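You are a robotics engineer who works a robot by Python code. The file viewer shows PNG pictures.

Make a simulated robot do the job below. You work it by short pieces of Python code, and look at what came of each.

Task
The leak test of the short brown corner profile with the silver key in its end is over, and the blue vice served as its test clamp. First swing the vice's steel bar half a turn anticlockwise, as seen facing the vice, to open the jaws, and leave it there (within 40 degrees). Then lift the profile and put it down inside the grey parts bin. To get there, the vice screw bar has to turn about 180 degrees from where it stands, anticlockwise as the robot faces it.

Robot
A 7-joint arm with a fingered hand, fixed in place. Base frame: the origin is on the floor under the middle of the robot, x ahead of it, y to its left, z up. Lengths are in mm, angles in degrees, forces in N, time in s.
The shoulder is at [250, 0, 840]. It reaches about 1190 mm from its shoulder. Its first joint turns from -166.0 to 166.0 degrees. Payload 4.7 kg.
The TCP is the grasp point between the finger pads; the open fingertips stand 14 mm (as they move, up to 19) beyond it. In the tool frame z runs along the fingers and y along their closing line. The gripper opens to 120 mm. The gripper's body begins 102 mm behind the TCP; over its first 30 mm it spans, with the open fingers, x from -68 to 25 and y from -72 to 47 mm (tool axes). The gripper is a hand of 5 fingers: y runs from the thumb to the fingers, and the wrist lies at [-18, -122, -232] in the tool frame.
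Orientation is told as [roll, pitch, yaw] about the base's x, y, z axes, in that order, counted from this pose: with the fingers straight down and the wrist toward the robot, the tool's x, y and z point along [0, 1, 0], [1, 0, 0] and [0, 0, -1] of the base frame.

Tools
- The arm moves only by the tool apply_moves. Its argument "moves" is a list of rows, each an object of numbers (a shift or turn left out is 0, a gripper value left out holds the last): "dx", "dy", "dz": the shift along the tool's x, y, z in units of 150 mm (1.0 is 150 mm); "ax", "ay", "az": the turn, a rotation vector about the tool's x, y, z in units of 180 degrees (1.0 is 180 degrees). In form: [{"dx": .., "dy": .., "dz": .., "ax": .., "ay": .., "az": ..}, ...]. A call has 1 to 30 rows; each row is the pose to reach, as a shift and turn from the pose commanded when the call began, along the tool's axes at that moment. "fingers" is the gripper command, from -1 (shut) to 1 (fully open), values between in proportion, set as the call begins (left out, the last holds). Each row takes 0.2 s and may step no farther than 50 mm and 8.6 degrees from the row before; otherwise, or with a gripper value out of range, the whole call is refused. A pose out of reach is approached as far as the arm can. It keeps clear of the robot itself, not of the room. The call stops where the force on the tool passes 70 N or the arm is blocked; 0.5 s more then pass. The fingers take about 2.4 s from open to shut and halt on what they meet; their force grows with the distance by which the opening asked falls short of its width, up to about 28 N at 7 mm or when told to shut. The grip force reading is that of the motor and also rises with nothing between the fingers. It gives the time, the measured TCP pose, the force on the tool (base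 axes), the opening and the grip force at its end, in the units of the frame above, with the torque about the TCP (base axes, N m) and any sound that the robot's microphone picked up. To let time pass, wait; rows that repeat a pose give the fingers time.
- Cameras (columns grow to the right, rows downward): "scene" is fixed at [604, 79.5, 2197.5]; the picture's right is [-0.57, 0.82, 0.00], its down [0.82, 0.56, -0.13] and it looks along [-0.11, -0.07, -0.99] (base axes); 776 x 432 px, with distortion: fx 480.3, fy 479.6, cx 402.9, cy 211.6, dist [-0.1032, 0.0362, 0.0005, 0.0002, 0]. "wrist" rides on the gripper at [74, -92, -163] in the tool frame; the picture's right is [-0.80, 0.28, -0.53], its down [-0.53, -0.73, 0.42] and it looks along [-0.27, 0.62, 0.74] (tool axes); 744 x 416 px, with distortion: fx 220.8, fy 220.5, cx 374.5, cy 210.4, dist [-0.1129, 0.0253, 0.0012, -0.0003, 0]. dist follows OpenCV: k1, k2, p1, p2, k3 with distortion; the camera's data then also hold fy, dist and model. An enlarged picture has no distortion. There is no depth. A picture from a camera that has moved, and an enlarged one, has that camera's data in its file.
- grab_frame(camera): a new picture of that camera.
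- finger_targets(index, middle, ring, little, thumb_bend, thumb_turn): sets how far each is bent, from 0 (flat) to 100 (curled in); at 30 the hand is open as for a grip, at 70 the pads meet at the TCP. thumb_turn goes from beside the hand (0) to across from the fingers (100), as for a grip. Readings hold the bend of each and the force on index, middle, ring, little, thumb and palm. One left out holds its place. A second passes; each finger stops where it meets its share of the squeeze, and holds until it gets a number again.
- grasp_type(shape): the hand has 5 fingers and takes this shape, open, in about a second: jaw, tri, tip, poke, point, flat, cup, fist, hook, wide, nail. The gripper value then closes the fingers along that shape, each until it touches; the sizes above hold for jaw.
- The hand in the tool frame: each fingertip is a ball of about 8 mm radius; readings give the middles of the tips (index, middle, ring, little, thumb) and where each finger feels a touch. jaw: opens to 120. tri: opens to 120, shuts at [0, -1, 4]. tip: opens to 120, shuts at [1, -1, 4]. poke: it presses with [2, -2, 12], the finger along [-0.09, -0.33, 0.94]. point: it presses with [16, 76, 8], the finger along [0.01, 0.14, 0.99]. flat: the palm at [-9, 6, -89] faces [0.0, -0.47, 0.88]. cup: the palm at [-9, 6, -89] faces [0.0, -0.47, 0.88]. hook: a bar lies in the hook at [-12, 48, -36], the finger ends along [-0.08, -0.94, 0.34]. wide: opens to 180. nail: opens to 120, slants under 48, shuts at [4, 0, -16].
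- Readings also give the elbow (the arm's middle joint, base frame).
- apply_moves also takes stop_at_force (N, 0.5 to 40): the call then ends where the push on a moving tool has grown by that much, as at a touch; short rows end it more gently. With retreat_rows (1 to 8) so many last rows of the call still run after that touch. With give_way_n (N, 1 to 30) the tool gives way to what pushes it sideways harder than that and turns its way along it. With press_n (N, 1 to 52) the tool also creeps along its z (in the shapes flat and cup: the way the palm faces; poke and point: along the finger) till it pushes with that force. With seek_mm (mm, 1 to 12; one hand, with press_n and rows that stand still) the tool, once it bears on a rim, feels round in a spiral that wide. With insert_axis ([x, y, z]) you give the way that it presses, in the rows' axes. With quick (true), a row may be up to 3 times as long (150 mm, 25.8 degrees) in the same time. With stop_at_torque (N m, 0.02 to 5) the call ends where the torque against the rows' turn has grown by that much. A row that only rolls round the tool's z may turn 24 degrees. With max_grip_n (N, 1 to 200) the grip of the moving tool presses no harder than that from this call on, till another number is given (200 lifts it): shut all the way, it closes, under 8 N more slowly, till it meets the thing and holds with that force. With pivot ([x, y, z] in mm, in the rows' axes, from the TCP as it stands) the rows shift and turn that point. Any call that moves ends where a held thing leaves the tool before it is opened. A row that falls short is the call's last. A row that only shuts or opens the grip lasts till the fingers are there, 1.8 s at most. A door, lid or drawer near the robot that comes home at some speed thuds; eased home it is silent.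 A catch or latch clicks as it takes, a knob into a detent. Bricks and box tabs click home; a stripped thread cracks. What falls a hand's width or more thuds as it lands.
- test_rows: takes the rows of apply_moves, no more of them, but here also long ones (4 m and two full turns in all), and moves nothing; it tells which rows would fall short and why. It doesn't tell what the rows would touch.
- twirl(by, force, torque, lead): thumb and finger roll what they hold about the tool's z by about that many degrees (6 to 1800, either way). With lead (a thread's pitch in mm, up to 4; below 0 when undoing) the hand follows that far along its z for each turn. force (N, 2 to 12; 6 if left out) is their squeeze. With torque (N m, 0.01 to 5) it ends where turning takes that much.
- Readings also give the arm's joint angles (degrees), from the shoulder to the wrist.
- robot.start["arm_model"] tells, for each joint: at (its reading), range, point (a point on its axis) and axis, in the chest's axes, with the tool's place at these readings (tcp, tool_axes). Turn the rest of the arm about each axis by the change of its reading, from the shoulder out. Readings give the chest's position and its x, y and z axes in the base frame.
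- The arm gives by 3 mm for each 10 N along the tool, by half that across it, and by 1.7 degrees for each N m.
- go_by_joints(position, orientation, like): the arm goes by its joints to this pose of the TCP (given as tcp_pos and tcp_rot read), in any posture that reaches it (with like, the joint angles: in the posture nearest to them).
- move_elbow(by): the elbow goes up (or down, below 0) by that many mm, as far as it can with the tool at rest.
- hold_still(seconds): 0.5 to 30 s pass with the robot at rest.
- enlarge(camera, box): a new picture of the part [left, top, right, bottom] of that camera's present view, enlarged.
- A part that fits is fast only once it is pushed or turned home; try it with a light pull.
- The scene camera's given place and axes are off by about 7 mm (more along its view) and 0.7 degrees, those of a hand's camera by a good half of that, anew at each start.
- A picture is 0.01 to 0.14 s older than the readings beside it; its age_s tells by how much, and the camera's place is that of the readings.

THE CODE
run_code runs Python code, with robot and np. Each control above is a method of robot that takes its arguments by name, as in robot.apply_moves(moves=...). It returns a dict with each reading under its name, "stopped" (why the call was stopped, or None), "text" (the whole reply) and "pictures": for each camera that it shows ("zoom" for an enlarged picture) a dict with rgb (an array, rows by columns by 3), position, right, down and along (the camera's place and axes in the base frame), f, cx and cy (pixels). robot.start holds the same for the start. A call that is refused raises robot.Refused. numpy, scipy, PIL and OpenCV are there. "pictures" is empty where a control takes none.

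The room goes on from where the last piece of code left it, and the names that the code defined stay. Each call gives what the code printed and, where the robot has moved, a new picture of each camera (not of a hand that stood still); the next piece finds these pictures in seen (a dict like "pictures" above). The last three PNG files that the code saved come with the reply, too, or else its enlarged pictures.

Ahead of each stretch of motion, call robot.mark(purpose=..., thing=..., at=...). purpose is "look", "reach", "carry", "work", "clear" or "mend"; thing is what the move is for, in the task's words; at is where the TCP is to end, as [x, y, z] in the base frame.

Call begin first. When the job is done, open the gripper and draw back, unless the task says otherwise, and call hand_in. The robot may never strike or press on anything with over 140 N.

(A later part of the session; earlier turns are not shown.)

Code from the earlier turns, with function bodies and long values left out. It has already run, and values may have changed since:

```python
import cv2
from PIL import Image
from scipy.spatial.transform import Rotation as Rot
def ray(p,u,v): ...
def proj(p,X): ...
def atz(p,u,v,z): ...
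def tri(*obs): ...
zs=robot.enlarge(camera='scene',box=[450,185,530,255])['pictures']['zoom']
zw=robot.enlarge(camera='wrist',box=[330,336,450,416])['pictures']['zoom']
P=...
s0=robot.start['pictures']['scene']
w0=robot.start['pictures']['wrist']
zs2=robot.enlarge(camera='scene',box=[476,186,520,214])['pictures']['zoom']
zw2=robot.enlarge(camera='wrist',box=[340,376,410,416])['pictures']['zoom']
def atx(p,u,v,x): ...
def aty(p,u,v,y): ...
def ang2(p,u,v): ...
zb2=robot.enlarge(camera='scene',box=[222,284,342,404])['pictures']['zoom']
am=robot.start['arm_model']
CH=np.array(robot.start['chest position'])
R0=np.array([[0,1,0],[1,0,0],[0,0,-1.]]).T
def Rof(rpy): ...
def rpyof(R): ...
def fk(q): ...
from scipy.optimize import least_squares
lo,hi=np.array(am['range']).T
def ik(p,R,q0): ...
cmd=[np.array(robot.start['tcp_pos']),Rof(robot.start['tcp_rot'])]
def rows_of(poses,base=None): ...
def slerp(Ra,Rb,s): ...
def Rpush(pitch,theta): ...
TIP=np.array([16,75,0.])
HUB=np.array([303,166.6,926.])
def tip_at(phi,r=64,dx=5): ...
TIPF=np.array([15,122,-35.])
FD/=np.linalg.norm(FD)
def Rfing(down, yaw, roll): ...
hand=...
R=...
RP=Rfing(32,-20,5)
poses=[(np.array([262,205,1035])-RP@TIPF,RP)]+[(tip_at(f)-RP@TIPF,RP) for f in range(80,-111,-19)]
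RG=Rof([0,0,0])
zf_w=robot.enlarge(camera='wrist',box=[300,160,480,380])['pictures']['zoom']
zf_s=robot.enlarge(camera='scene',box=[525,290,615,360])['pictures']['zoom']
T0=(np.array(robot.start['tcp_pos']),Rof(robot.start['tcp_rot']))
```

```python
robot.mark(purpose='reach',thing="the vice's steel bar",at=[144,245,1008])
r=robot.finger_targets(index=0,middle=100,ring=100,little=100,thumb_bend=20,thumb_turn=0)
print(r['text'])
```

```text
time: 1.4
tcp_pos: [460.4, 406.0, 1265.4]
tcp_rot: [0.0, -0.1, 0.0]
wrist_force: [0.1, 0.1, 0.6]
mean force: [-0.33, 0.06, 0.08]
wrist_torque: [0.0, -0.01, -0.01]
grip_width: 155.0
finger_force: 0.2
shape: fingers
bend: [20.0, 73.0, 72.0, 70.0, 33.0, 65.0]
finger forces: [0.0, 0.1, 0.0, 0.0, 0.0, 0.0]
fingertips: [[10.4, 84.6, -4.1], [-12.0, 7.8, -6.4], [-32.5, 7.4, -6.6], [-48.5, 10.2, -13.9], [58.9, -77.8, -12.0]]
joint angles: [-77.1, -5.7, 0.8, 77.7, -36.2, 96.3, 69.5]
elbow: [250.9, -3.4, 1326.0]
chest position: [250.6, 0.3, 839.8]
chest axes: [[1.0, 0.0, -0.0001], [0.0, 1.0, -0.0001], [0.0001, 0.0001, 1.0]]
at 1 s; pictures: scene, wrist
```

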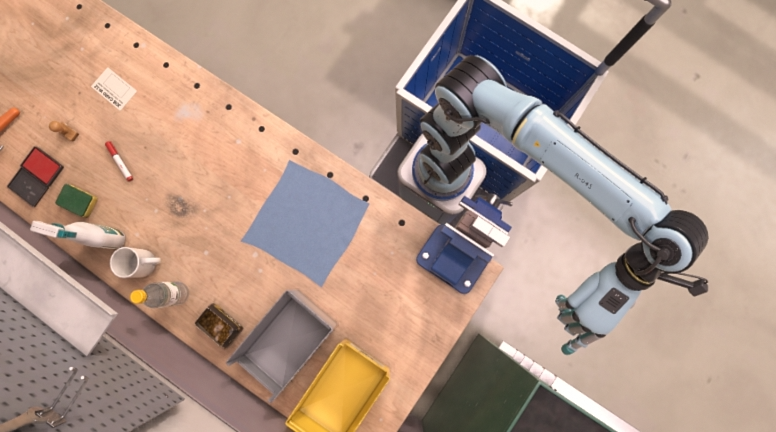

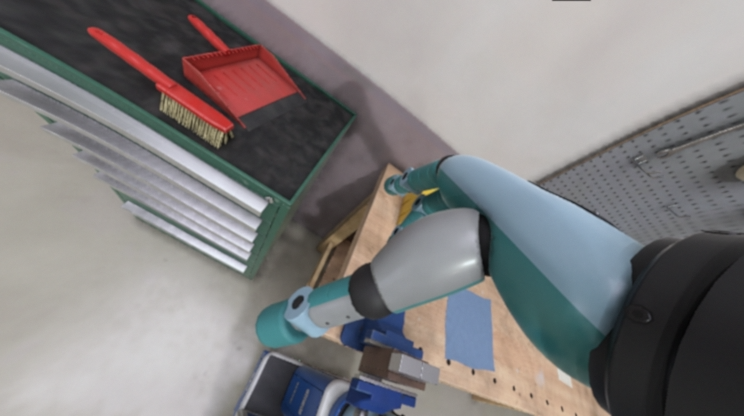

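```python
def bez(pts,s):
    pts=[np.array(p,float) for p in pts]
    while len(pts)>1: pts=[a*(1-s)+b*s for a,b in zip(pts,pts[1:])]
    return pts[0]
def ease(n):
    t=np.arange(1,n+1)/n
    return 0.6*(3*t**2-2*t**3)+0.4*t
def curve(ctrl,Rb,n,Ra=None):
    Ra=cmd[1] if Ra is None else Ra
    ss=np.linspace(0,1,400);P=np.array([bez(ctrl,s) for s in ss]);L=np.r_[0,np.cumsum(np.linalg.norm(np.diff(P,axis=0),axis=1))]
    return [(bez(ctrl,np.interp(e*L[-1],L,ss)),slerp(Ra,Rb,e)) for e in ease(n)]
def go(poses,**kw):
    r=robot.apply_moves(moves=rows_of(poses),**kw)
    if r['stopped']: cmd[:]=[np.array(r['tcp_pos']),Rof(r['tcp_rot'])]
    else: cmd[:]=[poses[-1][0].copy(),poses[-1][1].copy()]
    print(r['text']);return r
ps=curve([cmd[0],[190,380,1190],[144,245,1008]],RP,14)
print(robot.test_rows(moves=rows_of(ps))['text'])
r1=go(ps)
```

```text
every row is in reach
fingertips at the last pose, as now bent (base frame): [[226.0, 218.0, 1007.0], [145.0, 229.0, 1015.0], [136.0, 212.0, 1013.0], [133.0, 196.0, 1020.0], [99.0, 329.0, 1030.0]]
time: 4.9
tcp_pos: [142.2, 244.0, 1008.3]
tcp_rot: [2.7, 4.2, -25.0]
wrist_force: [-0.6, 0.5, -0.1]
wrist_torque: [-0.03, 0.0, 0.0]
grip_width: 190.9
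finger_force: 0.1
shape: fingers
bend: [0.0, 100.0, 99.0, 91.0, 24.0, 1.0]
finger forces: [0.0, 0.0, 0.0, 0.0, 0.0, 0.0]
fingertips: [[14.1, 114.3, -29.1], [-11.9, -8.6, -69.5], [-28.9, -13.6, -71.7], [-38.8, -22.8, -60.2], [129.5, -42.0, -99.1]]
joint angles: [-129.3, -24.3, 16.5, 111.5, -16.2, 105.0, 155.1]
elbow: [310.1, -69.5, 1310.3]
joints allow a turn about the tool's z of: [20.0, -120.0]
chest position: [250.6, 0.3, 839.8]
chest axes: [[1.0, 0.0, -0.0001], [0.0, 1.0, 0.0], [0.0001, 0.0, 1.0]]
at 5 s; pictures: scene, wrist
```

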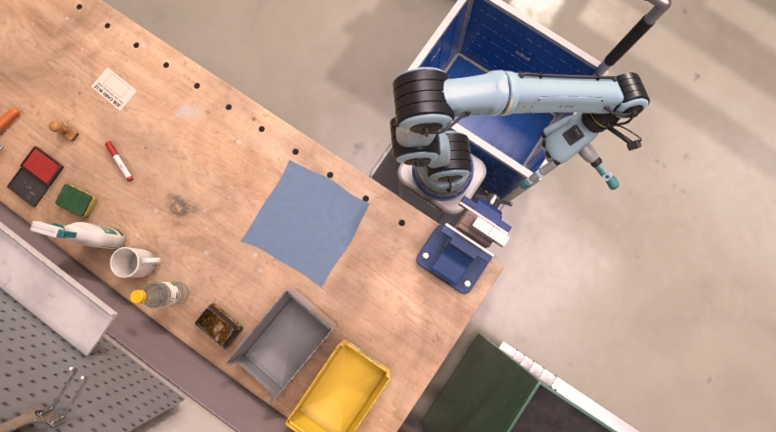

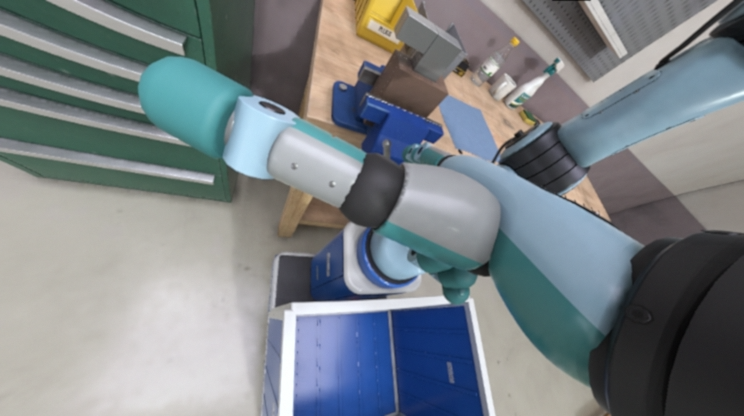

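```python
w1=seen['wrist'];s1=seen['scene']
T1=(np.array(r1['tcp_pos']),Rof(r1['tcp_rot']))
zw3=robot.enlarge(camera='wrist',box=[350,110,450,180])['pictures']['zoom']
zs3=robot.enlarge(camera='scene',box=[470,160,560,220])['pictures']['zoom']
zw4=robot.enlarge(camera='wrist',box=[330,0,510,150])['pictures']['zoom']
X=T1[0]+T1[1]@r1['fingertips'][0];print('tip',X,proj(zw3,X),proj(zs3,X))
for n,X in (('ball',[302.7,204.6,993.3]),('hub',HUB)): print(n,proj(zw3,X),proj(zs3,X))
for k,(a,b) in P.items(): print(k,proj(zw4,tri((zs,*a),(zw,*b))[0]))
```

```text
tip [ 252.86  206.43 1029.58] [413.01 272.16] [457.84 189.13]
ball [301.54 196.35] [351.4  319.49]
hub [293.75 381.1 ] [225.27 289.39]
key +y-x [343.83  39.38]
key +y+x [334.2   15.35]
key -y-x [473.82 143.21]
key -y+x [463.61 116.12]
mid -x [416.85  97.55]
mid +x [406.06  72.27]
prof -y-x [433.43 269.28]
prof +y+x top [304.55 144.47]
jaw +y [234.39 265.39]
jaw -y [414.88 348.88]
at 5 s; pictures: 023_zoom.png, 024_zoom.png, 025_zoom.png
```

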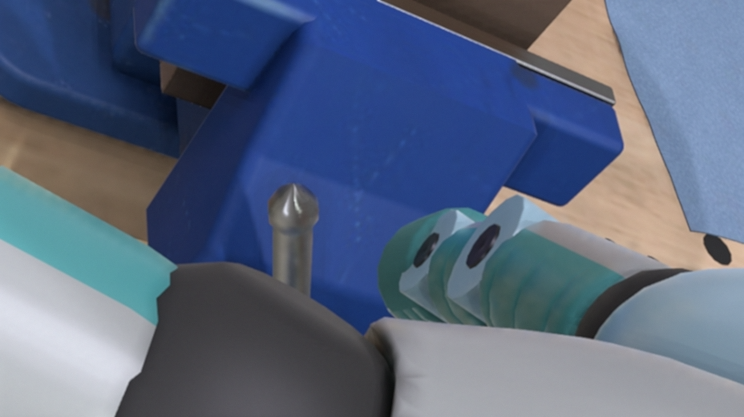

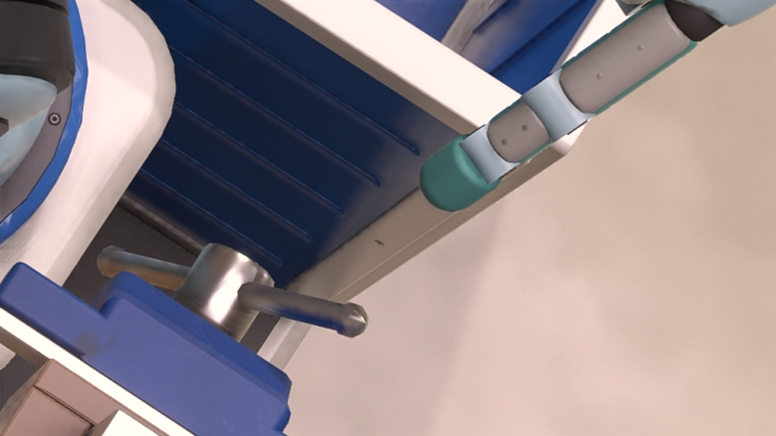

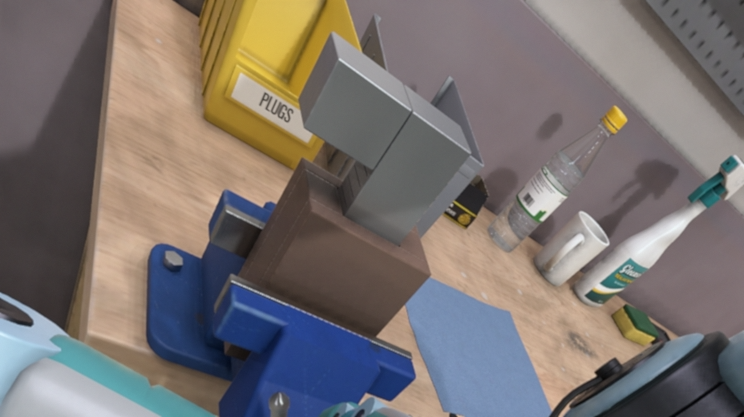

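```python
obs=[] # (name, pic, kind, pose, u, v, sigma_px)
def add(n,p,kind,u,v,s=2.0,pose=None): obs.append((n,p,kind,pose,u,v,s))
for k,(a,b) in P.items():
    if k.startswith('jaw'): continue
    add(k,zs,'s',*a,2.5);add(k,zw,'w',*b,2.0)
for k,uv in {'key +y-x':(338,58),'key +y+x':(332,33),'key -y-x':(470,153),'key -y+x':(459,127),'mid -x':(413,111),'mid +x':(405,86),'prof -y-x':(431,274),'prof +y+x top':(302,159),'prof +y-x top':(308,205),'jaw +y':(231,274),'jaw -y':(411,353)}.items(): add(k,zw4,'w',*uv,2.0)
add('prof +y-x top',zw,'w',358,207);add('jaw +y',zw,'w',233,193);add('jaw -y',zw,'w',495,293);add('jaw +y',zs,'s',495,306,3);add('jaw -y',zs,'s',197,112,3)
add('ball',zw3,'w',294,208);add('ball',zs2,'s',566,274,3)
add('bench',s0,'s',502,269,1);add('bench',w0,'w',319,332,1)
known={'tip1':T1[0]+T1[1]@r1['fingertips'][0],'lit0':T0[0]+T0[1]@robot.start['fingertips'][3],'idx0':T0[0]+T0[1]@robot.start['fingertips'][0],'th0':T0[0]+T0[1]@robot.start['fingertips'][4]}
add('tip1',zw3,'w',423,264,9);add('tip1',zs3,'s',452,180,5);add('lit0',zf_s,'s',243,207,6);add('idx0',zf_w,'w',365,77,3);add('th0',zf_w,'w',298,336,8)
def corr(p,e):
    A=np.c_[p['right'],p['down'],p['along']]
    B=A@Rot.from_rotvec(np.radians(e[3:6])).as_matrix()
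    q=dict(p);q['position']=p['position']+A@e[:3];q['right'],q['down'],q['along']=B.T
    return q
def bundle():
    names=sorted({o[0] for o in obs if o[0] not in known})
    X0=np.array([tri(*[(o[1],o[4],o[5]) for o in obs if o[0]==n])[0] for n in names])
    def f(x):
        E={'s':x[:6],'w':x[6:12]};X=dict(zip(names,x[12:].reshape(-1,3)));X.update(known)
        r=[(proj(corr(p,E[k]),X[n])-[u,v])/s for n,p,k,_,u,v,s in obs]
        return np.r_[np.concatenate(r),x[:6]/[5,5,9,.5,.5,.5],x[6:12]/[3,3,4,.3,.3,.3]]
    s=least_squares(f,np.r_[np.zeros(12),X0.ravel()]);C=np.sqrt(np.diag(np.linalg.inv(s.jac.T@s.jac)))
    print('scene',s.x[:6],'wrist',s.x[6:12],'rms',np.sqrt(np.mean(s.fun**2)))
    X=dict(zip(names,s.x[12:].reshape(-1,3)))
    for i,n in enumerate(names): print(n,X[n].round(1),C[12+3*i:15+3*i].round(1))
    for o,rr in zip(obs,s.fun[:2*len(obs)].reshape(-1,2)):
        if abs(rr).max()>1.5: print('res',o[0],o[2],rr)
    return s.x[:6],s.x[6:12],X
ES,EW,XB=bundle()
cs2=corr(zs2,ES);cw2=corr(zw2,EW)
xb=XB['ball'][0]
a=atx(cs2,88,159,xb);b=atx(cs2,566,274,xb);print(a,b,(a+b)/2,np.linalg.norm(a-b),np.degrees(np.arctan2(*(b-a)[[2,1]])))
L=[]
for p,l,r_ in ((cs2,[(280,124),(212,228)],[(410,207),(342,318)]),(cw2,[(190,322),(170,415)],[(313,362),(305,415)])):
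    a=[ang2(p,*q)[1] for q in l];b=[ang2(p,*q)[1] for q in r_]
    m=(np.mean(a)+np.mean(b))/2
    L.append((p['position'][1:],np.array([np.sin(m),-np.cos(m)])))
t=np.linalg.solve(np.c_[L[0][1],-L[1][1]],L[1][0]-L[0][0]);print('axis',L[0][0]+t[0]*L[0][1])
# crate rim
print('crate',tri((corr(s0,ES),538,180),(corr(w1,EW),290,307)),tri((corr(s0,ES),397,89),(corr(w1,EW),472,300)))
```

```text
scene [ 0.23 -3.88  7.92 -0.21  0.12  0.38] wrist [-3.09 -0.07 -0.6   0.15 -0.14  0.18] rms 0.5000466432985486
ball [303.1 207.6 988.6] [1.2 1.2 1.7]
bench [435.3 300.4 854. ] [2.2 2.4 7.7]
jaw +y [ 376.   241.3 1002.1] [1.2 1.3 1.9]
jaw -y [ 376.6   98.7 1000.4] [1.5 1.6 2.1]
key +y+x [ 421.8  235.3 1103.7] [1.2 1.1 1.7]
key +y-x [ 396.7  235.3 1104.3] [1.1 1.1 1.7]
key -y+x [ 421.8  149.3 1103.6] [1.3 1.3 1.8]
key -y-x [ 396.7  149.7 1103.5] [1.3 1.3 1.7]
mid +x [ 421.7  190.3 1103.7] [1.2 1.2 1.7]
mid -x [ 397.1  190.4 1104. ] [1.2 1.2 1.7]
prof +y+x top [ 433.8  214.8 1048.7] [1.3 1.3 1.8]
prof +y-x top [ 384.9  216.5 1051. ] [1.3 1.4 1.8]
prof -y-x [ 385.   124.8 1048.1] [1.3 1.4 1.9]
[303.07 131.89 853.55] [303.07 207.35 989.11] [303.07 169.62 921.33] 155.14555937729136 60.89815183218411
axis [169.76 921.03]
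crate (array([111.9, 274. , 683.4]), [1.0, 1.0]) (array([ 104.3, -279.1,  666. ]), [3.8, 3.8])
at 5 s; pictures: none, as the robot has not moved
```

```python
HUB=np.array([303.1,169.7,921.1]);TIPF=np.array(r1['fingertips'][0])
def tcp_at(phi,r=64,dx=5): return tip_at(phi,r,dx)-RP@TIPF
def tipnow(r):
    X=np.array(r['tcp_pos'])+Rof(r['tcp_rot'])@r['fingertips'][0];d=X-HUB
    print('tip',X.round(1),'phi',np.degrees(np.arctan2(d[2],d[1])).round(1),'r',np.hypot(d[1],d[2]).round(1));return X
robot.mark(purpose='reach',thing="the vice's steel bar",at=tcp_at(82).round().tolist())
ra=go(curve([cmd[0],tcp_at(84,70,-18),tcp_at(82)],RP,6));tipnow(ra)
if not ra['stopped'] and np.linalg.norm(ra['wrist_force'])<4:
    robot.mark(purpose='work',thing="the vice's steel bar",at=tcp_at(-108).round().tolist())
    rb=go([(tcp_at(f),RP) for f in np.linspace(82,24,13)[1:]],stop_at_force=30);tipnow(rb)
```

```text
time: 6.8
tcp_pos: [197.1, 214.4, 964.0]
tcp_rot: [2.5, 4.3, -25.0]
wrist_force: [0.4, 0.0, -1.2]
wrist_torque: [-0.03, -0.02, -0.06]
grip_width: 190.9
finger_force: 0.0
shape: fingers
bend: [0.0, 100.0, 100.0, 99.0, 24.0, 1.0]
finger forces: [0.0, 0.1, 0.0, 0.0, 0.0, 0.1]
fingertips: [[14.1, 114.3, -29.1], [-11.9, -8.6, -69.5], [-30.4, -10.6, -75.0], [-43.4, -12.1, -78.9], [129.8, -41.5, -99.3]]
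joint angles: [-124.4, -31.7, 18.5, 120.9, -18.1, 99.8, 151.6]
elbow: [330.4, -113.5, 1293.0]
joints allow a turn about the tool's z of: [30.0, -100.0]
chest position: [250.6, 0.2, 839.8]
chest axes: [[1.0, 0.0, -0.0001], [0.0, 1.0, 0.0], [0.0001, 0.0, 1.0]]
tip [307.8 176.9 985. ] phi 83.6 r 64.3
time: 10.0
tcp_pos: [195.7, 264.3, 926.7]
tcp_rot: [2.6, 3.8, -25.0]
wrist_force: [2.6, 0.8, 3.8]
wrist_torque: [-0.09, -0.19, 0.12]
grip_width: 195.6
finger_force: 1.7
shape: fingers
bend: [0.0, 100.0, 100.0, 100.0, 24.0, 1.0]
finger forces: [4.0, 0.1, 0.1, 0.0, 0.1, 0.1]
fingertips: [[9.3, 119.8, -36.4], [-11.9, -8.6, -69.5], [-30.4, -10.6, -75.0], [-42.9, -11.6, -80.3], [129.2, -42.8, -98.7]]
touch: [[9.8, 114.8, -32.6], -, -, -, -]
joint angles: [-119.6, -26.3, 21.6, 118.8, -20.3, 92.5, 149.5]
elbow: [289.1, -73.2, 1305.7]
joints allow a turn about the tool's z of: [40.0, -100.0]
chest position: [250.6, 0.2, 839.8]
chest axes: [[1.0, 0.0, -0.0001], [0.0, 1.0, 0.0], [0.0001, 0.0, 1.0]]
tip [309.5 219.7 955.5] phi 34.5 r 60.6
at 10 s; pictures: scene, wrist
```

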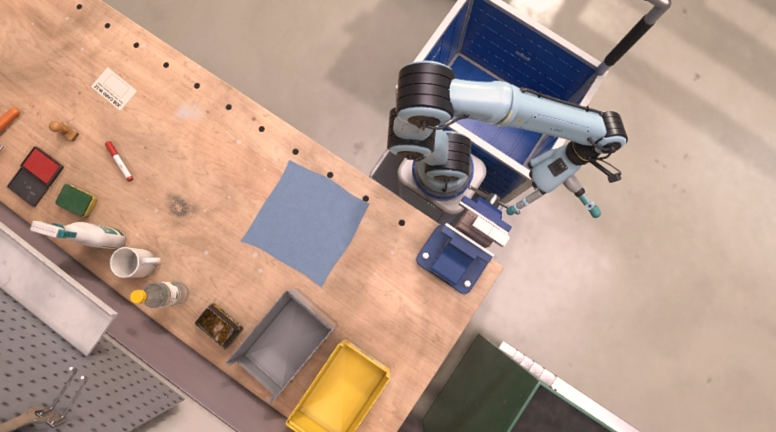

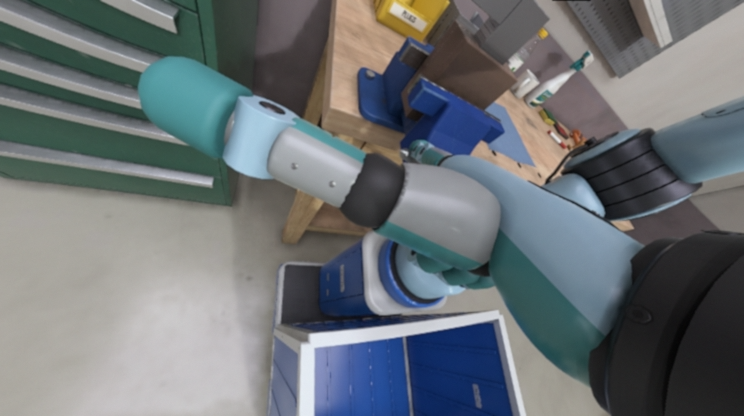

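```python
zs5=robot.enlarge(camera='scene',box=[465,175,545,235])['pictures']['zoom']
zw5=robot.enlarge(camera='wrist',box=[360,110,460,180])['pictures']['zoom']
for f in (60,40,30,20,10): print(f,proj(corr(zs5,ES),tip_at(f,77.6,0)),proj(corr(zs5,ES),tip_at(f+180,77.6,0)),proj(corr(zw5,EW),tip_at(f,77.6,0)))
```

```text
60 [427.76 212.53] [183.44 151.08] [583.93 181.84]
40 [465.73 251.62] [145.64 114.4 ] [430.58 212.44]
30 [476.69 267.66] [132.87  98.33] [359.74 239.28]
20 [481.93 280.69] [124.81  84.41] [297.65 271.41]
10 [481.42 290.36] [121.81  73.09] [246.67 306.75]
at 11 s; pictures: 029_zoom.png, 030_zoom.png
```

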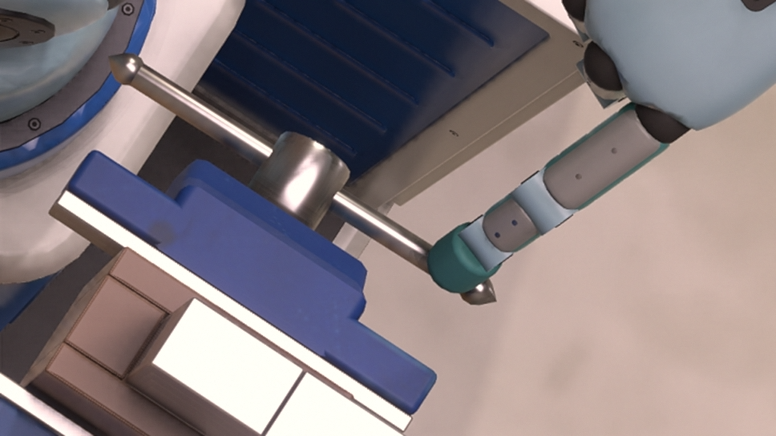

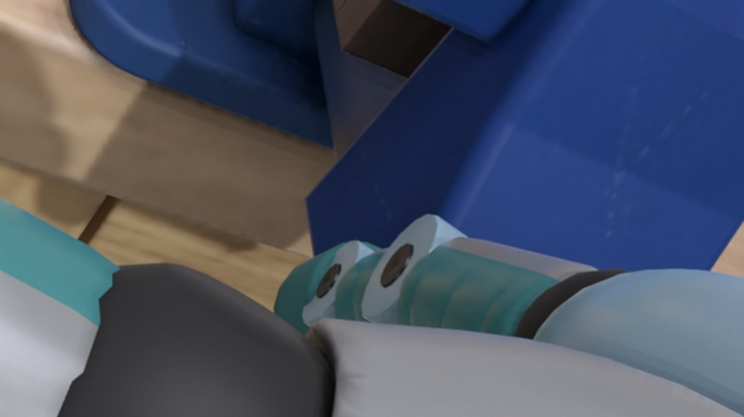

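```python
g=robot.grab_frame(camera='wrist');print(g.keys());print(g['text'])
zw6=robot.enlarge(camera='wrist',box=[360,110,460,180])['pictures']['zoom']
Tb=(np.array(rb['tcp_pos']),Rof(rb['tcp_rot']))
for t in (TIPF,rb['fingertips'][0]):
    X=Tb[0]+Tb[1]@t;print(X,proj(corr(zw6,EW),X),proj(corr(zs5,ES),X))
print(tri((corr(zw6,EW),322,298),(corr(zs5,ES),460,262)))
print(zw3['cx'],zw6['cx'],zw3['f'],zw6['f'])
```

```text
dict_keys(['stopped', 'text', 'taken', 'pictures'])
taken
[306.24 226.84 948.77] [365.73 275.58] [441.25 263.18]
[309.47 219.67 955.46] [413.14 251.16] [423.92 257.13]
(array([301.5, 233.7, 943.8]), [1.0, 1.0])
221.7 163.7 1243.8 1236.0
at 11 s; pictures: 032_zoom.png
```

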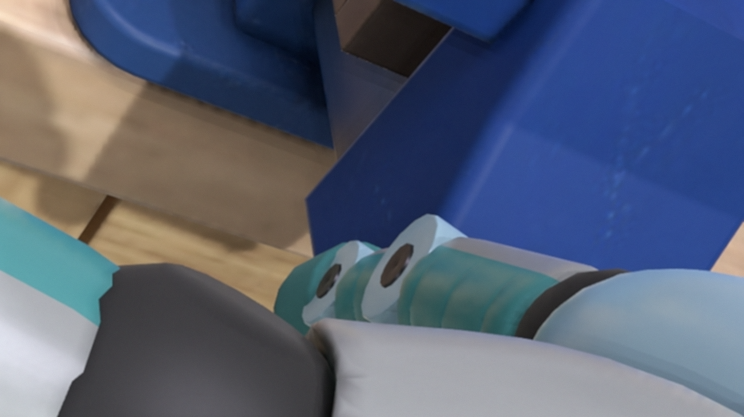

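```python
c6=corr(zw6,EW);c3=corr(zw3,EW)
print(tri((c6,307,200),(c3,147,210)),tri((c6,512,123),(c3,262,155)))
print(aty(c6,307,200,206),aty(c6,315,255,206),aty(c6,450,205,204))
ps=[(tcp_at(f,66,7),RP) for f in np.linspace(24,-108,27)[1:]]
print(robot.test_rows(moves=rows_of(ps))['text'])
```

```text
(array([362. , 209.6, 914.1]), [0.8, 0.8]) (array([331.3, 206.4, 975.1]), [0.7, 0.7])
[365.96 206.   909.59] [348.73 206.   909.42] [328.96 204.   952.86]
every row is in reach
fingertips at the last pose, as now bent (base frame): [[305.0, 156.0, 853.0], [190.0, 173.0, 907.0], [180.0, 158.0, 912.0], [174.0, 146.0, 916.0], [221.0, 313.0, 946.0]]
at 11 s; pictures: scene, wrist
```

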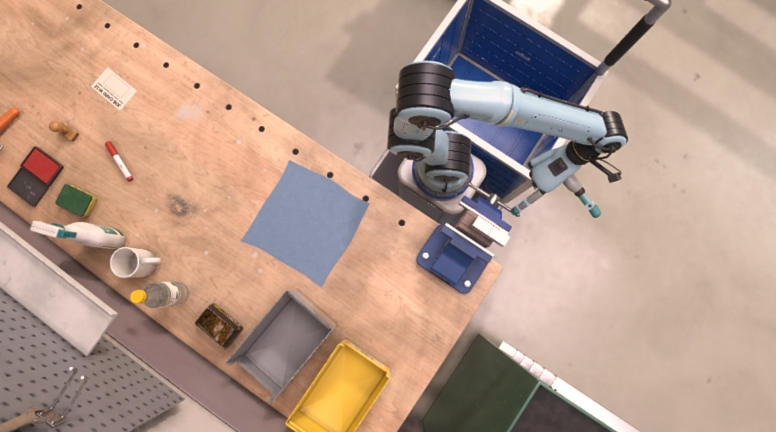

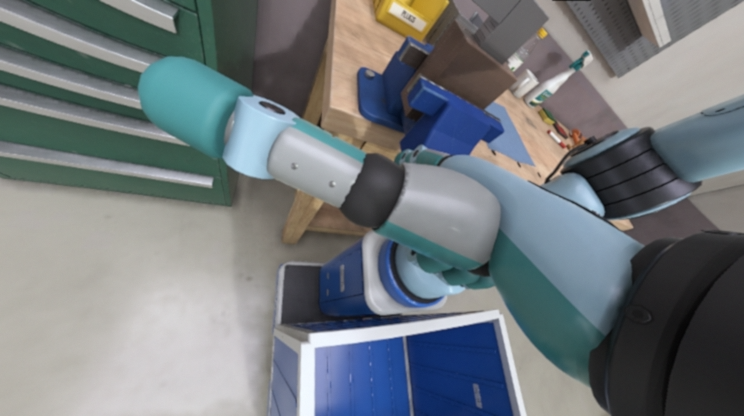

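```python
robot.mark(purpose='work',thing="the vice's steel bar",at=tcp_at(-108,64,10).round().tolist())
fs=np.linspace(24,-108,25)[1:]
ps=[(tcp_at(f,64,min(10,6+i)),RP) for i,f in enumerate(fs)]
rc=go(ps,stop_at_force=25);tipnow(rc)
zs7=robot.enlarge(camera='scene',box=[465,175,545,235])['pictures']['zoom']
zw7=robot.enlarge(camera='wrist',box=[350,80,470,180])['pictures']['zoom']
for f in (80,70,60,50,40): print(f,proj(corr(zs7,ES),tip_at(f,77.6,-2)),proj(corr(zs7,ES),tip_at(f+180,77.6,-2)),proj(corr(zw7,EW),tip_at(f,77.6,-2)))
```

```text
time: 17.2
tcp_pos: [201.7, 186.2, 838.9]
tcp_rot: [2.5, 4.3, -24.8]
wrist_force: [0.4, 0.9, -0.5]
wrist_torque: [-0.03, 0.04, -0.02]
grip_width: 193.2
finger_force: 0.1
shape: fingers
bend: [4.0, 100.0, 100.0, 100.0, 24.0, 1.0]
finger forces: [0.0, 0.0, 0.0, 0.0, 0.0, 0.0]
fingertips: [[7.1, 111.0, -25.5], [-11.9, -8.6, -69.5], [-30.4, -10.6, -75.0], [-42.9, -11.6, -80.3], [129.2, -42.8, -98.7]]
joint angles: [-127.1, -33.7, 26.6, 131.8, -16.7, 84.3, 158.9]
elbow: [326.2, -95.6, 1289.5]
joints allow a turn about the tool's z of: [30.0, -100.0]
chest position: [250.6, 0.2, 839.8]
chest axes: [[1.0, -0.0001, -0.0001], [0.0001, 1.0, 0.0], [0.0001, 0.0, 1.0]]
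tip [306.4 144.4 856.3] phi -111.3 r 69.6
80 [375.64 163.86] [236.5  186.28] [ 764.43 -283.38]
70 [404.97 186.1 ] [210.11 166.51] [ 679.34 -309.23]
60 [430.82 207.87] [186.22 146.9 ] [ 580.17 -312.33]
50 [452.3  228.41] [165.47 127.96] [ 475.22 -291.84]
40 [468.74 247.01] [148.46 110.18] [ 373.54 -250.25]
at 17 s; pictures: scene, wrist, 036_zoom.png, 037_zoom.png
```

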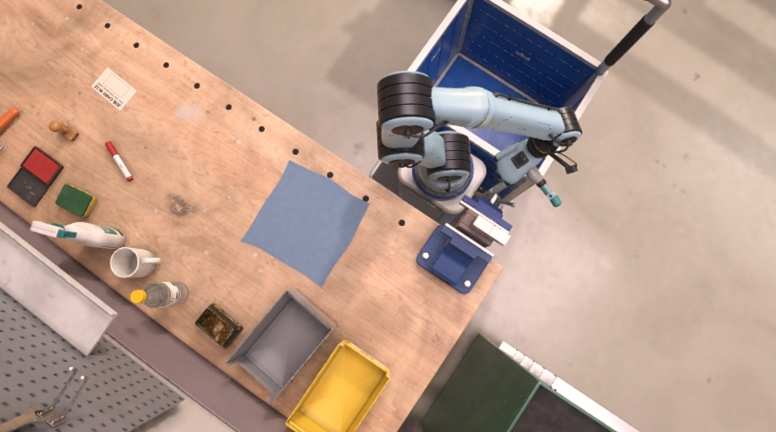

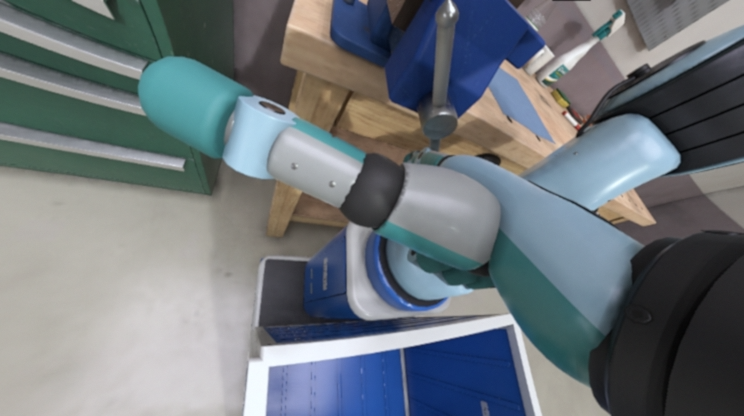

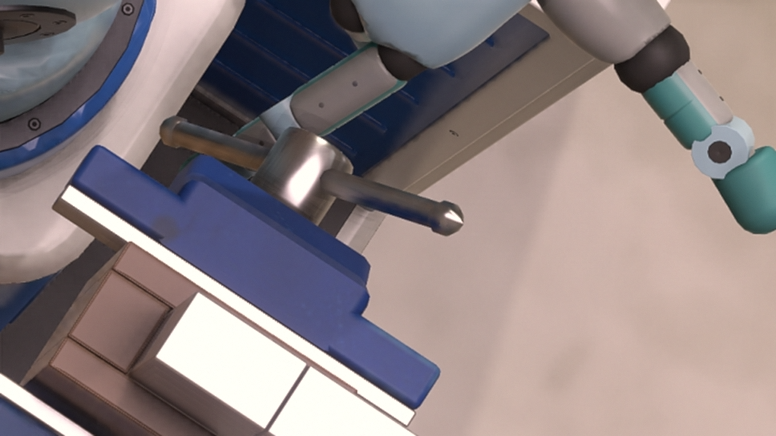

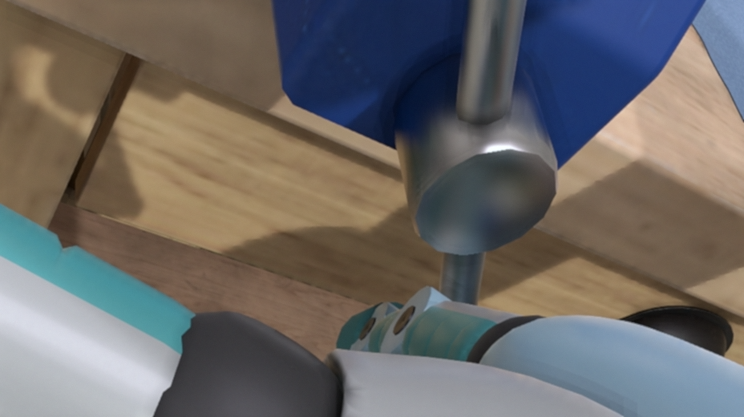

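```python
c7=corr(zs7,ES)
a=atx(c7,446,218,300.5);b=atx(c7,175,132,300.5);print(a,b,np.degrees(np.arctan2(*(a-b)[[2,1]])),np.linalg.norm(a-b))
zs8=robot.enlarge(camera='scene',box=[450,185,530,255])['pictures']['zoom']
print('key',atz(c7,198,293,1103.7),atz(c7,156,355,1103.7),'prof',atz(c7,130,243,1048.5))
RG=Rof([0,0,0])
p_back=cmd[0]+np.array([-50,28,14])
ps1=curve([cmd[0],cmd[0]+[-25,18,2],p_back],RP,4)
ps2=curve([p_back,[130,240,1120],[230,200,1175],[407,177,1140]],RG,16)
print(robot.test_rows(moves=rows_of(ps1+ps2+[(np.array([407,177,1031.]),RG)]))['text'])
for p,R in ps1+ps2: print(p.round(),(p+R@TIPF).round(),(p+R@[7,55,5]).round())
```

```text
[300.5  215.24 985.53] [300.5  123.81 862.03] 53.48634016938893 153.6522246490624
key [ 394.23  149.48 1103.7 ] [ 418.24  149.23 1103.7 ] prof [ 382.41  125.24 1048.5 ]
would fall short: row 13, 14 (row 13: joint 6 at its end (1 is at the shoulder); short by 5.0 mm and 0.0 degrees; another posture of the arm reaches the last pose)
fingertips at the last pose, as now bent (base frame): [[518.0, 183.0, 1056.0], [399.0, 164.0, 1101.0], [396.0, 146.0, 1107.0], [395.0, 133.0, 1112.0], [365.0, 305.0, 1131.0]]
[193. 194. 840.] [304. 156. 861.] [245. 177. 831.]
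[178. 203. 843.] [288. 166. 865.] [230. 187. 835.]
[162. 211. 848.] [273. 174. 870.] [215. 195. 840.]
[152. 215. 853.] [263. 178. 874.] [205. 199. 844.]
[151. 217. 868.] [262. 181. 890.] [204. 201. 860.]
[150. 218. 889.] [262. 185. 912.] [203. 204. 881.]
[149. 220. 916.] [262. 189. 939.] [203. 207. 908.]
[150. 222. 947.] [263. 194. 970.] [204. 210. 939.]
[152. 223. 981.] [ 266.  199. 1005.] [207. 213. 973.]
[ 158.  223. 1017.] [ 273.  203. 1042.] [ 213.  214. 1010.]
[ 169.  221. 1054.] [ 284.  205. 1079.] [ 224.  215. 1047.]
[ 187.  218. 1089.] [ 303.  206. 1114.] [ 242.  213. 1082.]
[ 214.  212. 1117.] [ 329.  204. 1144.] [ 269.  209. 1111.]
[ 246.  205. 1136.] [ 362.  201. 1163.] [ 302.  204. 1130.]
[ 281.  198. 1146.] [ 397.  198. 1174.] [ 336.  199. 1140.]
[ 314.  191. 1149.] [ 430.  195. 1177.] [ 370.  194. 1144.]
[ 345.  186. 1149.] [ 460.  194. 1177.] [ 400.  190. 1143.]
[ 371.  182. 1146.] [ 486.  192. 1175.] [ 426.  187. 1141.]
[ 392.  179. 1143.] [ 506.  191. 1172.] [ 447.  185. 1138.]
[ 407.  177. 1140.] [ 521.  191. 1169.] [ 462.  184. 1135.]
at 17 s; pictures: scene, wrist, 039_zoom.png
```

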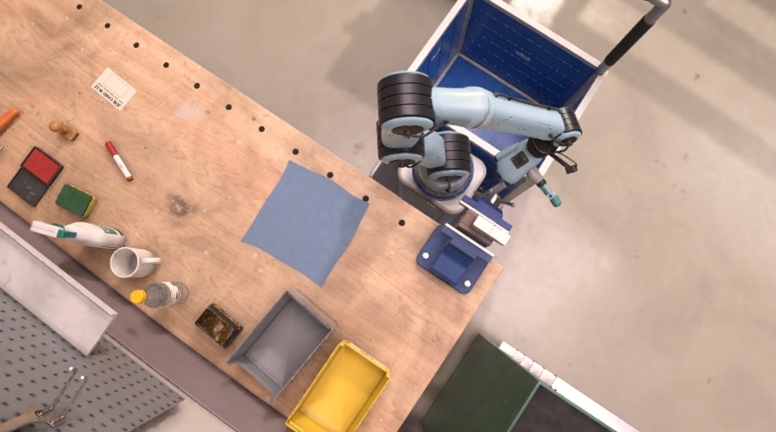

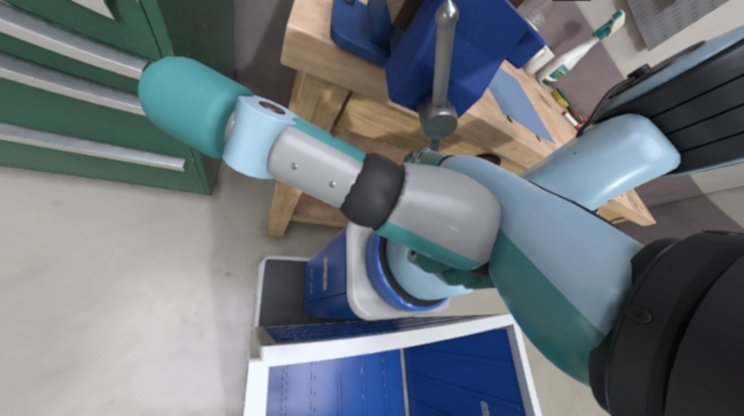

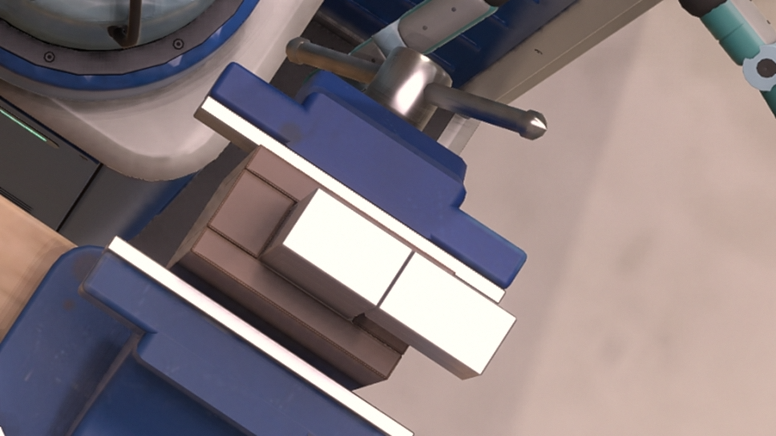

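```python
base2=curve([p_back,[150,245,1060],[270,215,1175],[407,177,1138]],RG,16)
e=ease(16)
ps2=[(p,Rot.from_euler('y',7*np.sin(np.pi*s),degrees=True).as_matrix()@slerp(RP,RG,min(1,s*1.3))) for (p,_),s in zip(base2,e)]
print(robot.test_rows(moves=rows_of(ps1+ps2+[(np.array([407,177,1031.]),RG)]))['text'])
for p,R in ps2: print(p.round(),rpyof(R).round(),(p+R@TIPF).round(),(p+R@[7,60,5]).round())
```

```text
every row is in reach
fingertips at the last pose, as now bent (base frame): [[518.0, 183.0, 1056.0], [399.0, 164.0, 1101.0], [396.0, 146.0, 1107.0], [395.0, 133.0, 1112.0], [365.0, 305.0, 1131.0]]
[152. 217. 867.] [  2.   5. -24.] [264. 182. 888.] [210. 200. 858.]
[153. 220. 887.] [  2.   5. -22.] [266. 187. 906.] [211. 204. 877.]
[155. 222. 912.] [  1.   6. -21.] [269. 194. 929.] [213. 208. 901.]
[159. 225. 940.] [  1.   7. -19.] [274. 200. 956.] [217. 213. 928.]
[166. 227. 971.] [  1.   8. -16.] [283. 207. 985.] [225. 217. 958.]
[ 177.  227. 1004.] [  0.   8. -14.] [ 294.  212. 1017.] [235. 220. 990.]
[ 192.  227. 1037.] [  0.   8. -11.] [ 310.  217. 1049.] [ 251.  222. 1023.]
[ 211.  224. 1068.] [ 0.  8. -9.] [ 329.  220. 1080.] [ 270.  222. 1054.]
[ 235.  220. 1095.] [ 0.  8. -6.] [ 353.  221. 1109.] [ 295.  221. 1082.]
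[ 263.  214. 1117.] [ 0.  7. -4.] [ 381.  221. 1133.] [ 322.  218. 1105.]
[ 293.  207. 1133.] [ 0.  5. -1.] [ 410.  219. 1151.] [ 352.  213. 1122.]
[ 323.  200. 1142.] [-0.  4.  0.] [ 439.  214. 1163.] [ 382.  207. 1132.]
[ 350.  192. 1145.] [-0.  3.  0.] [ 466.  207. 1168.] [ 410.  199. 1137.]
[ 374.  186. 1144.] [-0.  2.  0.] [ 489.  200. 1170.] [ 434.  193. 1137.]
[ 393.  181. 1141.] [-0.  1.  0.] [ 508.  195. 1169.] [ 453.  188. 1135.]
[ 407.  177. 1138.] [-0.  0.  0.] [ 521.  191. 1167.] [ 467.  184. 1133.]
at 17 s; pictures: scene, wrist
```

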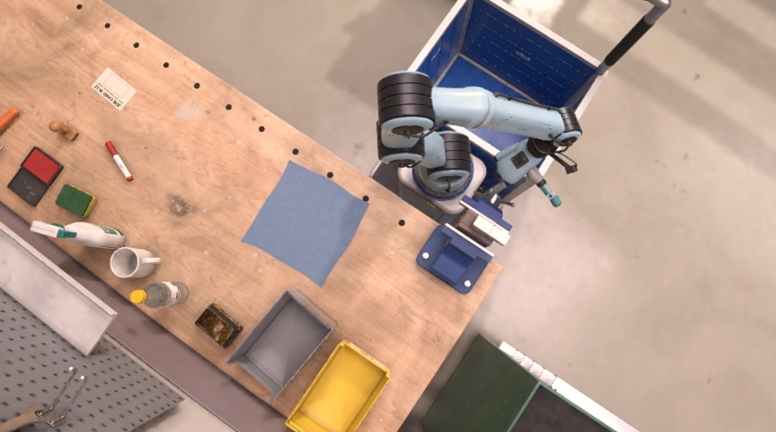

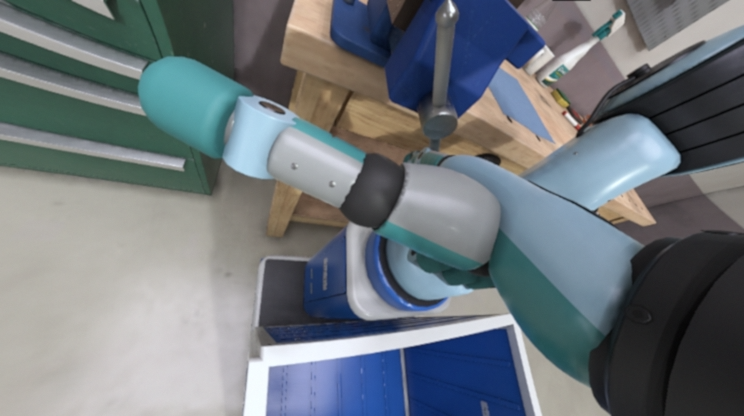

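```python
p_back=cmd[0]+np.array([-58,30,14])
ps1=curve([cmd[0],cmd[0]+[-28,20,2],p_back],RP,4)
base2=curve([p_back,[145,248,1065],[270,215,1178],[407,177,1138]],RG,16)
ps2=[(p,Rot.from_euler('y',7*np.sin(np.pi*s),degrees=True).as_matrix()@slerp(RP,RG,min(1,s*1.3))) for (p,_),s in zip(base2,e)]
t=robot.test_rows(moves=rows_of(ps1+ps2))['text'];print(t)
if t.startswith('every'):
    robot.mark(purpose='clear',thing="the vice's steel bar",at=p_back.round().tolist())
    rd=go(ps1)
    robot.mark(purpose='reach',thing='the brown corner profile',at=[407,177,1031])
    re_=go(ps2,fingers=0.45)
```

```text
every row is in reach
fingertips at the last pose, as now bent (base frame): [[518.0, 183.0, 1163.0], [399.0, 164.0, 1208.0], [396.0, 146.0, 1214.0], [395.0, 133.0, 1219.0], [366.0, 305.0, 1238.0]]
time: 18.6
tcp_pos: [145.1, 216.5, 855.3]
tcp_rot: [2.5, 4.0, -25.1]
wrist_force: [0.5, 0.0, 0.3]
wrist_torque: [0.05, 0.02, 0.01]
grip_width: 191.5
finger_force: 0.1
shape: fingers
bend: [0.0, 100.0, 100.0, 100.0, 34.0, 1.0]
finger forces: [0.0, 0.0, 0.0, 0.1, 0.0, 0.1]
fingertips: [[13.4, 115.4, -29.3], [-11.9, -8.6, -69.5], [-30.4, -10.6, -75.0], [-42.9, -11.6, -80.3], [129.5, -41.7, -99.1]]
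joint angles: [-132.1, -26.3, 26.6, 123.9, -14.2, 86.0, 162.9]
elbow: [296.2, -49.3, 1301.3]
joints allow a turn about the tool's z of: [20.0, -120.0]
chest position: [250.6, 0.2, 839.8]
chest axes: [[1.0, 0.0, -0.0001], [0.0, 1.0, 0.0], [0.0001, 0.0, 1.0]]
time: 22.3
tcp_pos: [408.8, 177.9, 1140.1]
tcp_rot: [-0.1, 0.2, 0.0]
wrist_force: [0.1, 0.4, 0.2]
wrist_torque: [0.0, -0.02, -0.01]
grip_width: 86.5
finger_force: 0.0
shape: jaw
bend: [41.0, 41.0, 41.0, 42.0, 41.0, 99.0]
finger forces: [0.0, 0.1, 0.0, 0.0, 0.0, 0.0]
fingertips: [[7.0, 51.9, 4.4], [-13.0, 51.8, 4.4], [-33.3, 53.5, 0.3], [-50.3, 53.3, -16.5], [-0.8, -52.6, 3.8]]
joint angles: [-77.3, -39.9, 6.9, 113.0, -35.8, 90.6, 73.8]
elbow: [196.6, -247.1, 1256.2]
joints allow a turn about the tool's z of: [50.0, -160.0]
chest position: [250.6, 0.2, 839.8]
chest axes: [[1.0, 0.0, -0.0001], [0.0, 1.0, 0.0], [0.0001, 0.0, 1.0]]
at 22 s; pictures: scene, wrist
```

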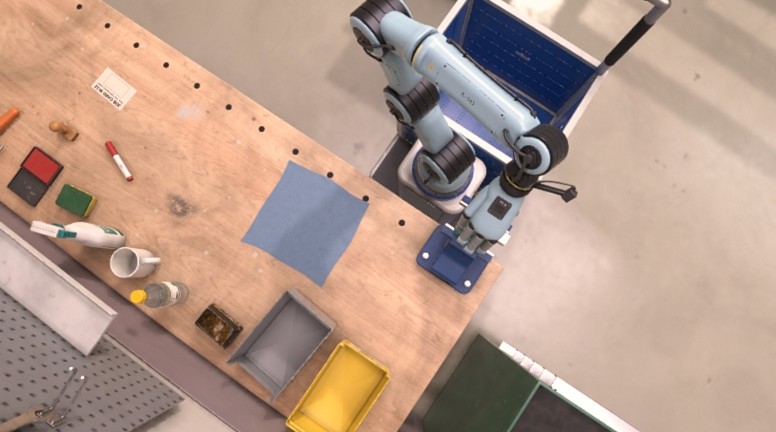

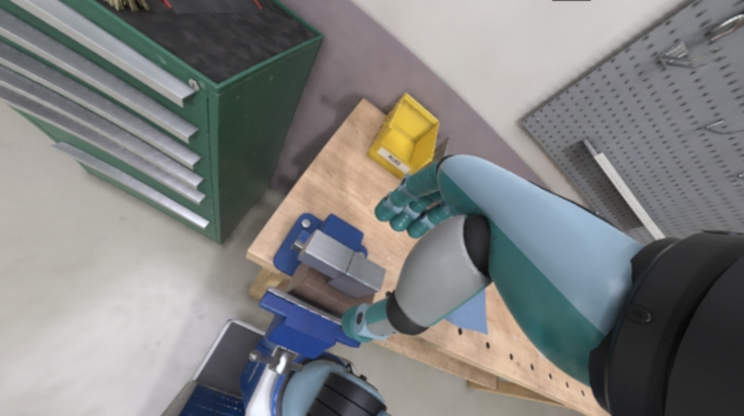

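```python
w2=seen['wrist']
zw9=robot.enlarge(camera='wrist',box=[240,210,420,385])['pictures']['zoom'];c9=corr(zw9,EW)
im=zw9['rgb'].copy()
for k,X in XB.items():
    if k in('bench','ball'):continue
    u=proj(c9,X+[-2.6,0,0]);cv2.circle(im,(int(round(u[0])),int(round(u[1]))),3,(255,0,0),1)
u=proj(c9,tip_at(53.5,77.6,-2.6));cv2.circle(im,(int(round(u[0])),int(round(u[1]))),3,(255,0,0),1)
Image.fromarray(im).resize((1488,832),Image.LANCZOS).save('chk.png')
c4=corr(zw4,EW);cb=corr(zb2,ES)
print('bin front top -y',tri((c4,450,77),(cb,192,287)),'+y',tri((c4,377,15),(cb,340,420)))
print('bin back top -y',tri((c4,483,166),(cb,413,26)))
```

```text
bin front top -y (array([1028. , -152.5, 1000.3]), [1.4, 1.4]) +y (array([1041. ,  -16.3, 1001.5]), [0.7, 0.7])
bin back top -y (array([ 796.5, -133.4,  999.6]), [1.8, 1.8])
at 22 s; pictures: chk.png
```

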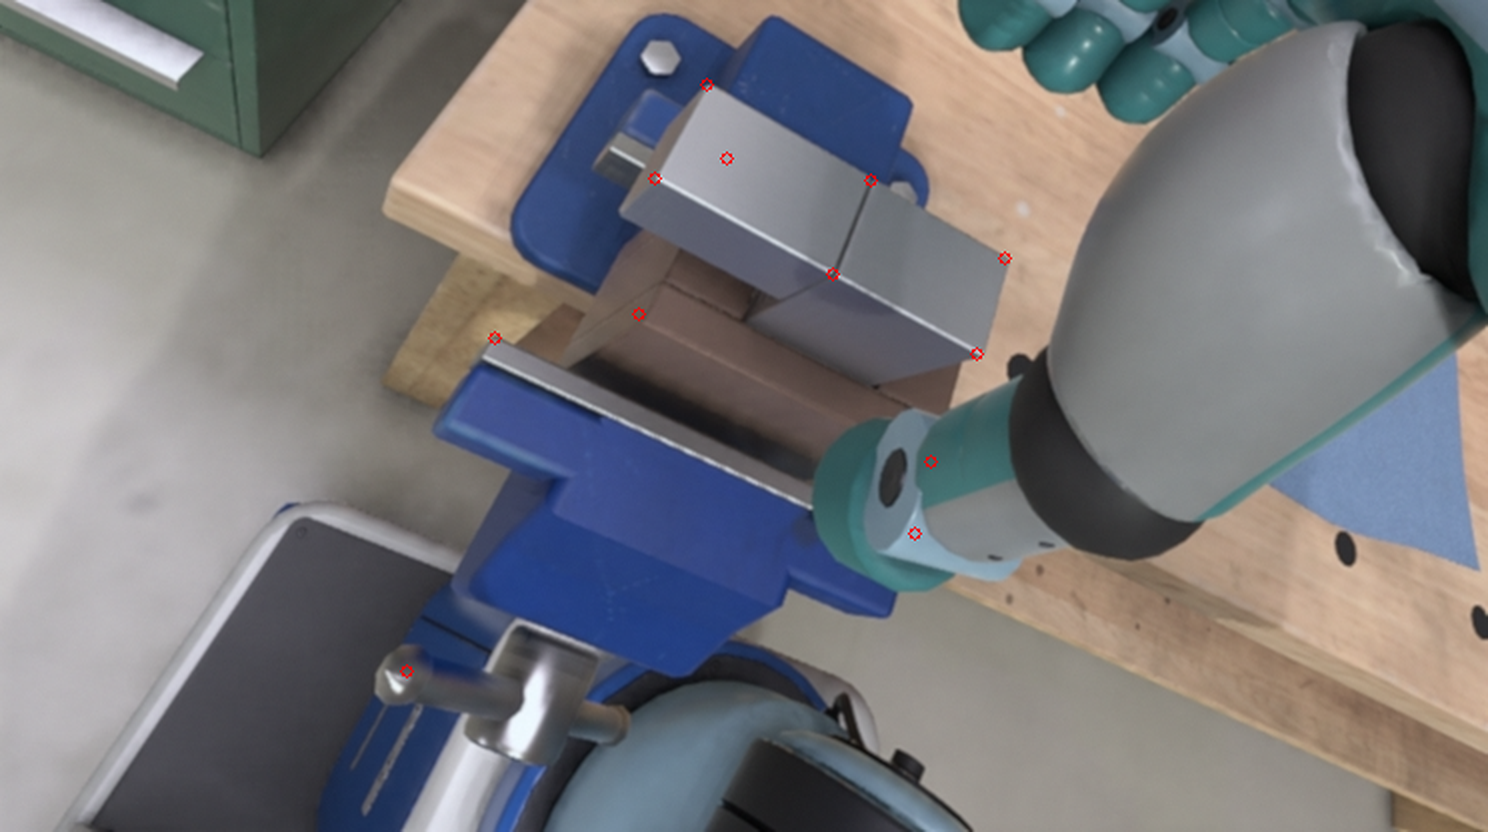

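```python
pg=np.array([406.5,186,1030.])
robot.mark(purpose='reach',thing='the brown corner profile',at=pg.tolist())
rf=go(curve([cmd[0],[406.5,186,1100],pg],RG,8))
if not rf['stopped'] and np.linalg.norm(rf['wrist_force'])<3 and max(rf['finger forces'])<1:
    rg=go([(pg,RG)],fingers=-1)
```

```text
time: 24.3
tcp_pos: [407.0, 185.5, 1031.8]
tcp_rot: [0.0, 0.1, 0.1]
wrist_force: [-0.3, -0.1, -0.6]
wrist_torque: [0.03, -0.02, 0.0]
grip_width: 86.5
finger_force: 0.0
shape: jaw
bend: [41.0, 41.0, 41.0, 42.0, 41.0, 99.0]
finger forces: [0.0, 0.0, 0.0, 0.1, 0.0, 0.0]
fingertips: [[7.0, 51.9, 4.4], [-13.0, 51.8, 4.4], [-33.3, 53.5, 0.3], [-50.3, 53.3, -16.5], [-0.8, -52.6, 3.8]]
joint angles: [-78.4, -44.5, 12.7, 124.7, -36.6, 80.7, 82.4]
elbow: [197.5, -258.9, 1242.7]
joints allow a turn about the tool's z of: [110.0, -30.0]
chest position: [250.6, 0.2, 839.8]
chest axes: [[1.0, 0.0, -0.0001], [0.0, 1.0, 0.0], [0.0001, 0.0, 1.0]]
time: 26.7
tcp_pos: [407.0, 185.4, 1031.7]
tcp_rot: [0.1, 0.2, 0.1]
wrist_force: [0.8, -0.4, 0.8]
mean force: [0.06, 0.11, 0.1]
wrist_torque: [-0.01, 0.03, 0.03]
grip_width: 40.4
finger_force: 28.2
shape: jaw
bend: [56.0, 56.0, 57.0, 60.0, 55.0, 100.0]
finger forces: [15.5, 7.2, 3.2, 1.2, 26.9, 0.1]
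fingertips: [[7.1, 29.8, 5.5], [-13.6, 28.9, 4.4], [-33.1, 27.6, -1.0], [-52.0, 26.7, -13.6], [2.2, -32.3, 3.3]]
touch: [[7.5, 24.5, 5.2], [-13.5, 22.7, 4.3], [-32.7, 22.1, 0.4], [-50.8, 21.2, -13.8], [1.6, -26.2, 3.7]]
joint angles: [-78.3, -44.6, 12.7, 124.8, -36.6, 80.6, 82.4]
elbow: [197.5, -258.9, 1242.7]
joints allow a turn about the tool's z of: [110.0, -30.0]
chest position: [250.6, 0.2, 839.8]
chest axes: [[1.0, 0.0, -0.0001], [0.0, 1.0, 0.0], [0.0001, 0.0, 1.0]]
at 27 s; pictures: scene, wrist
```

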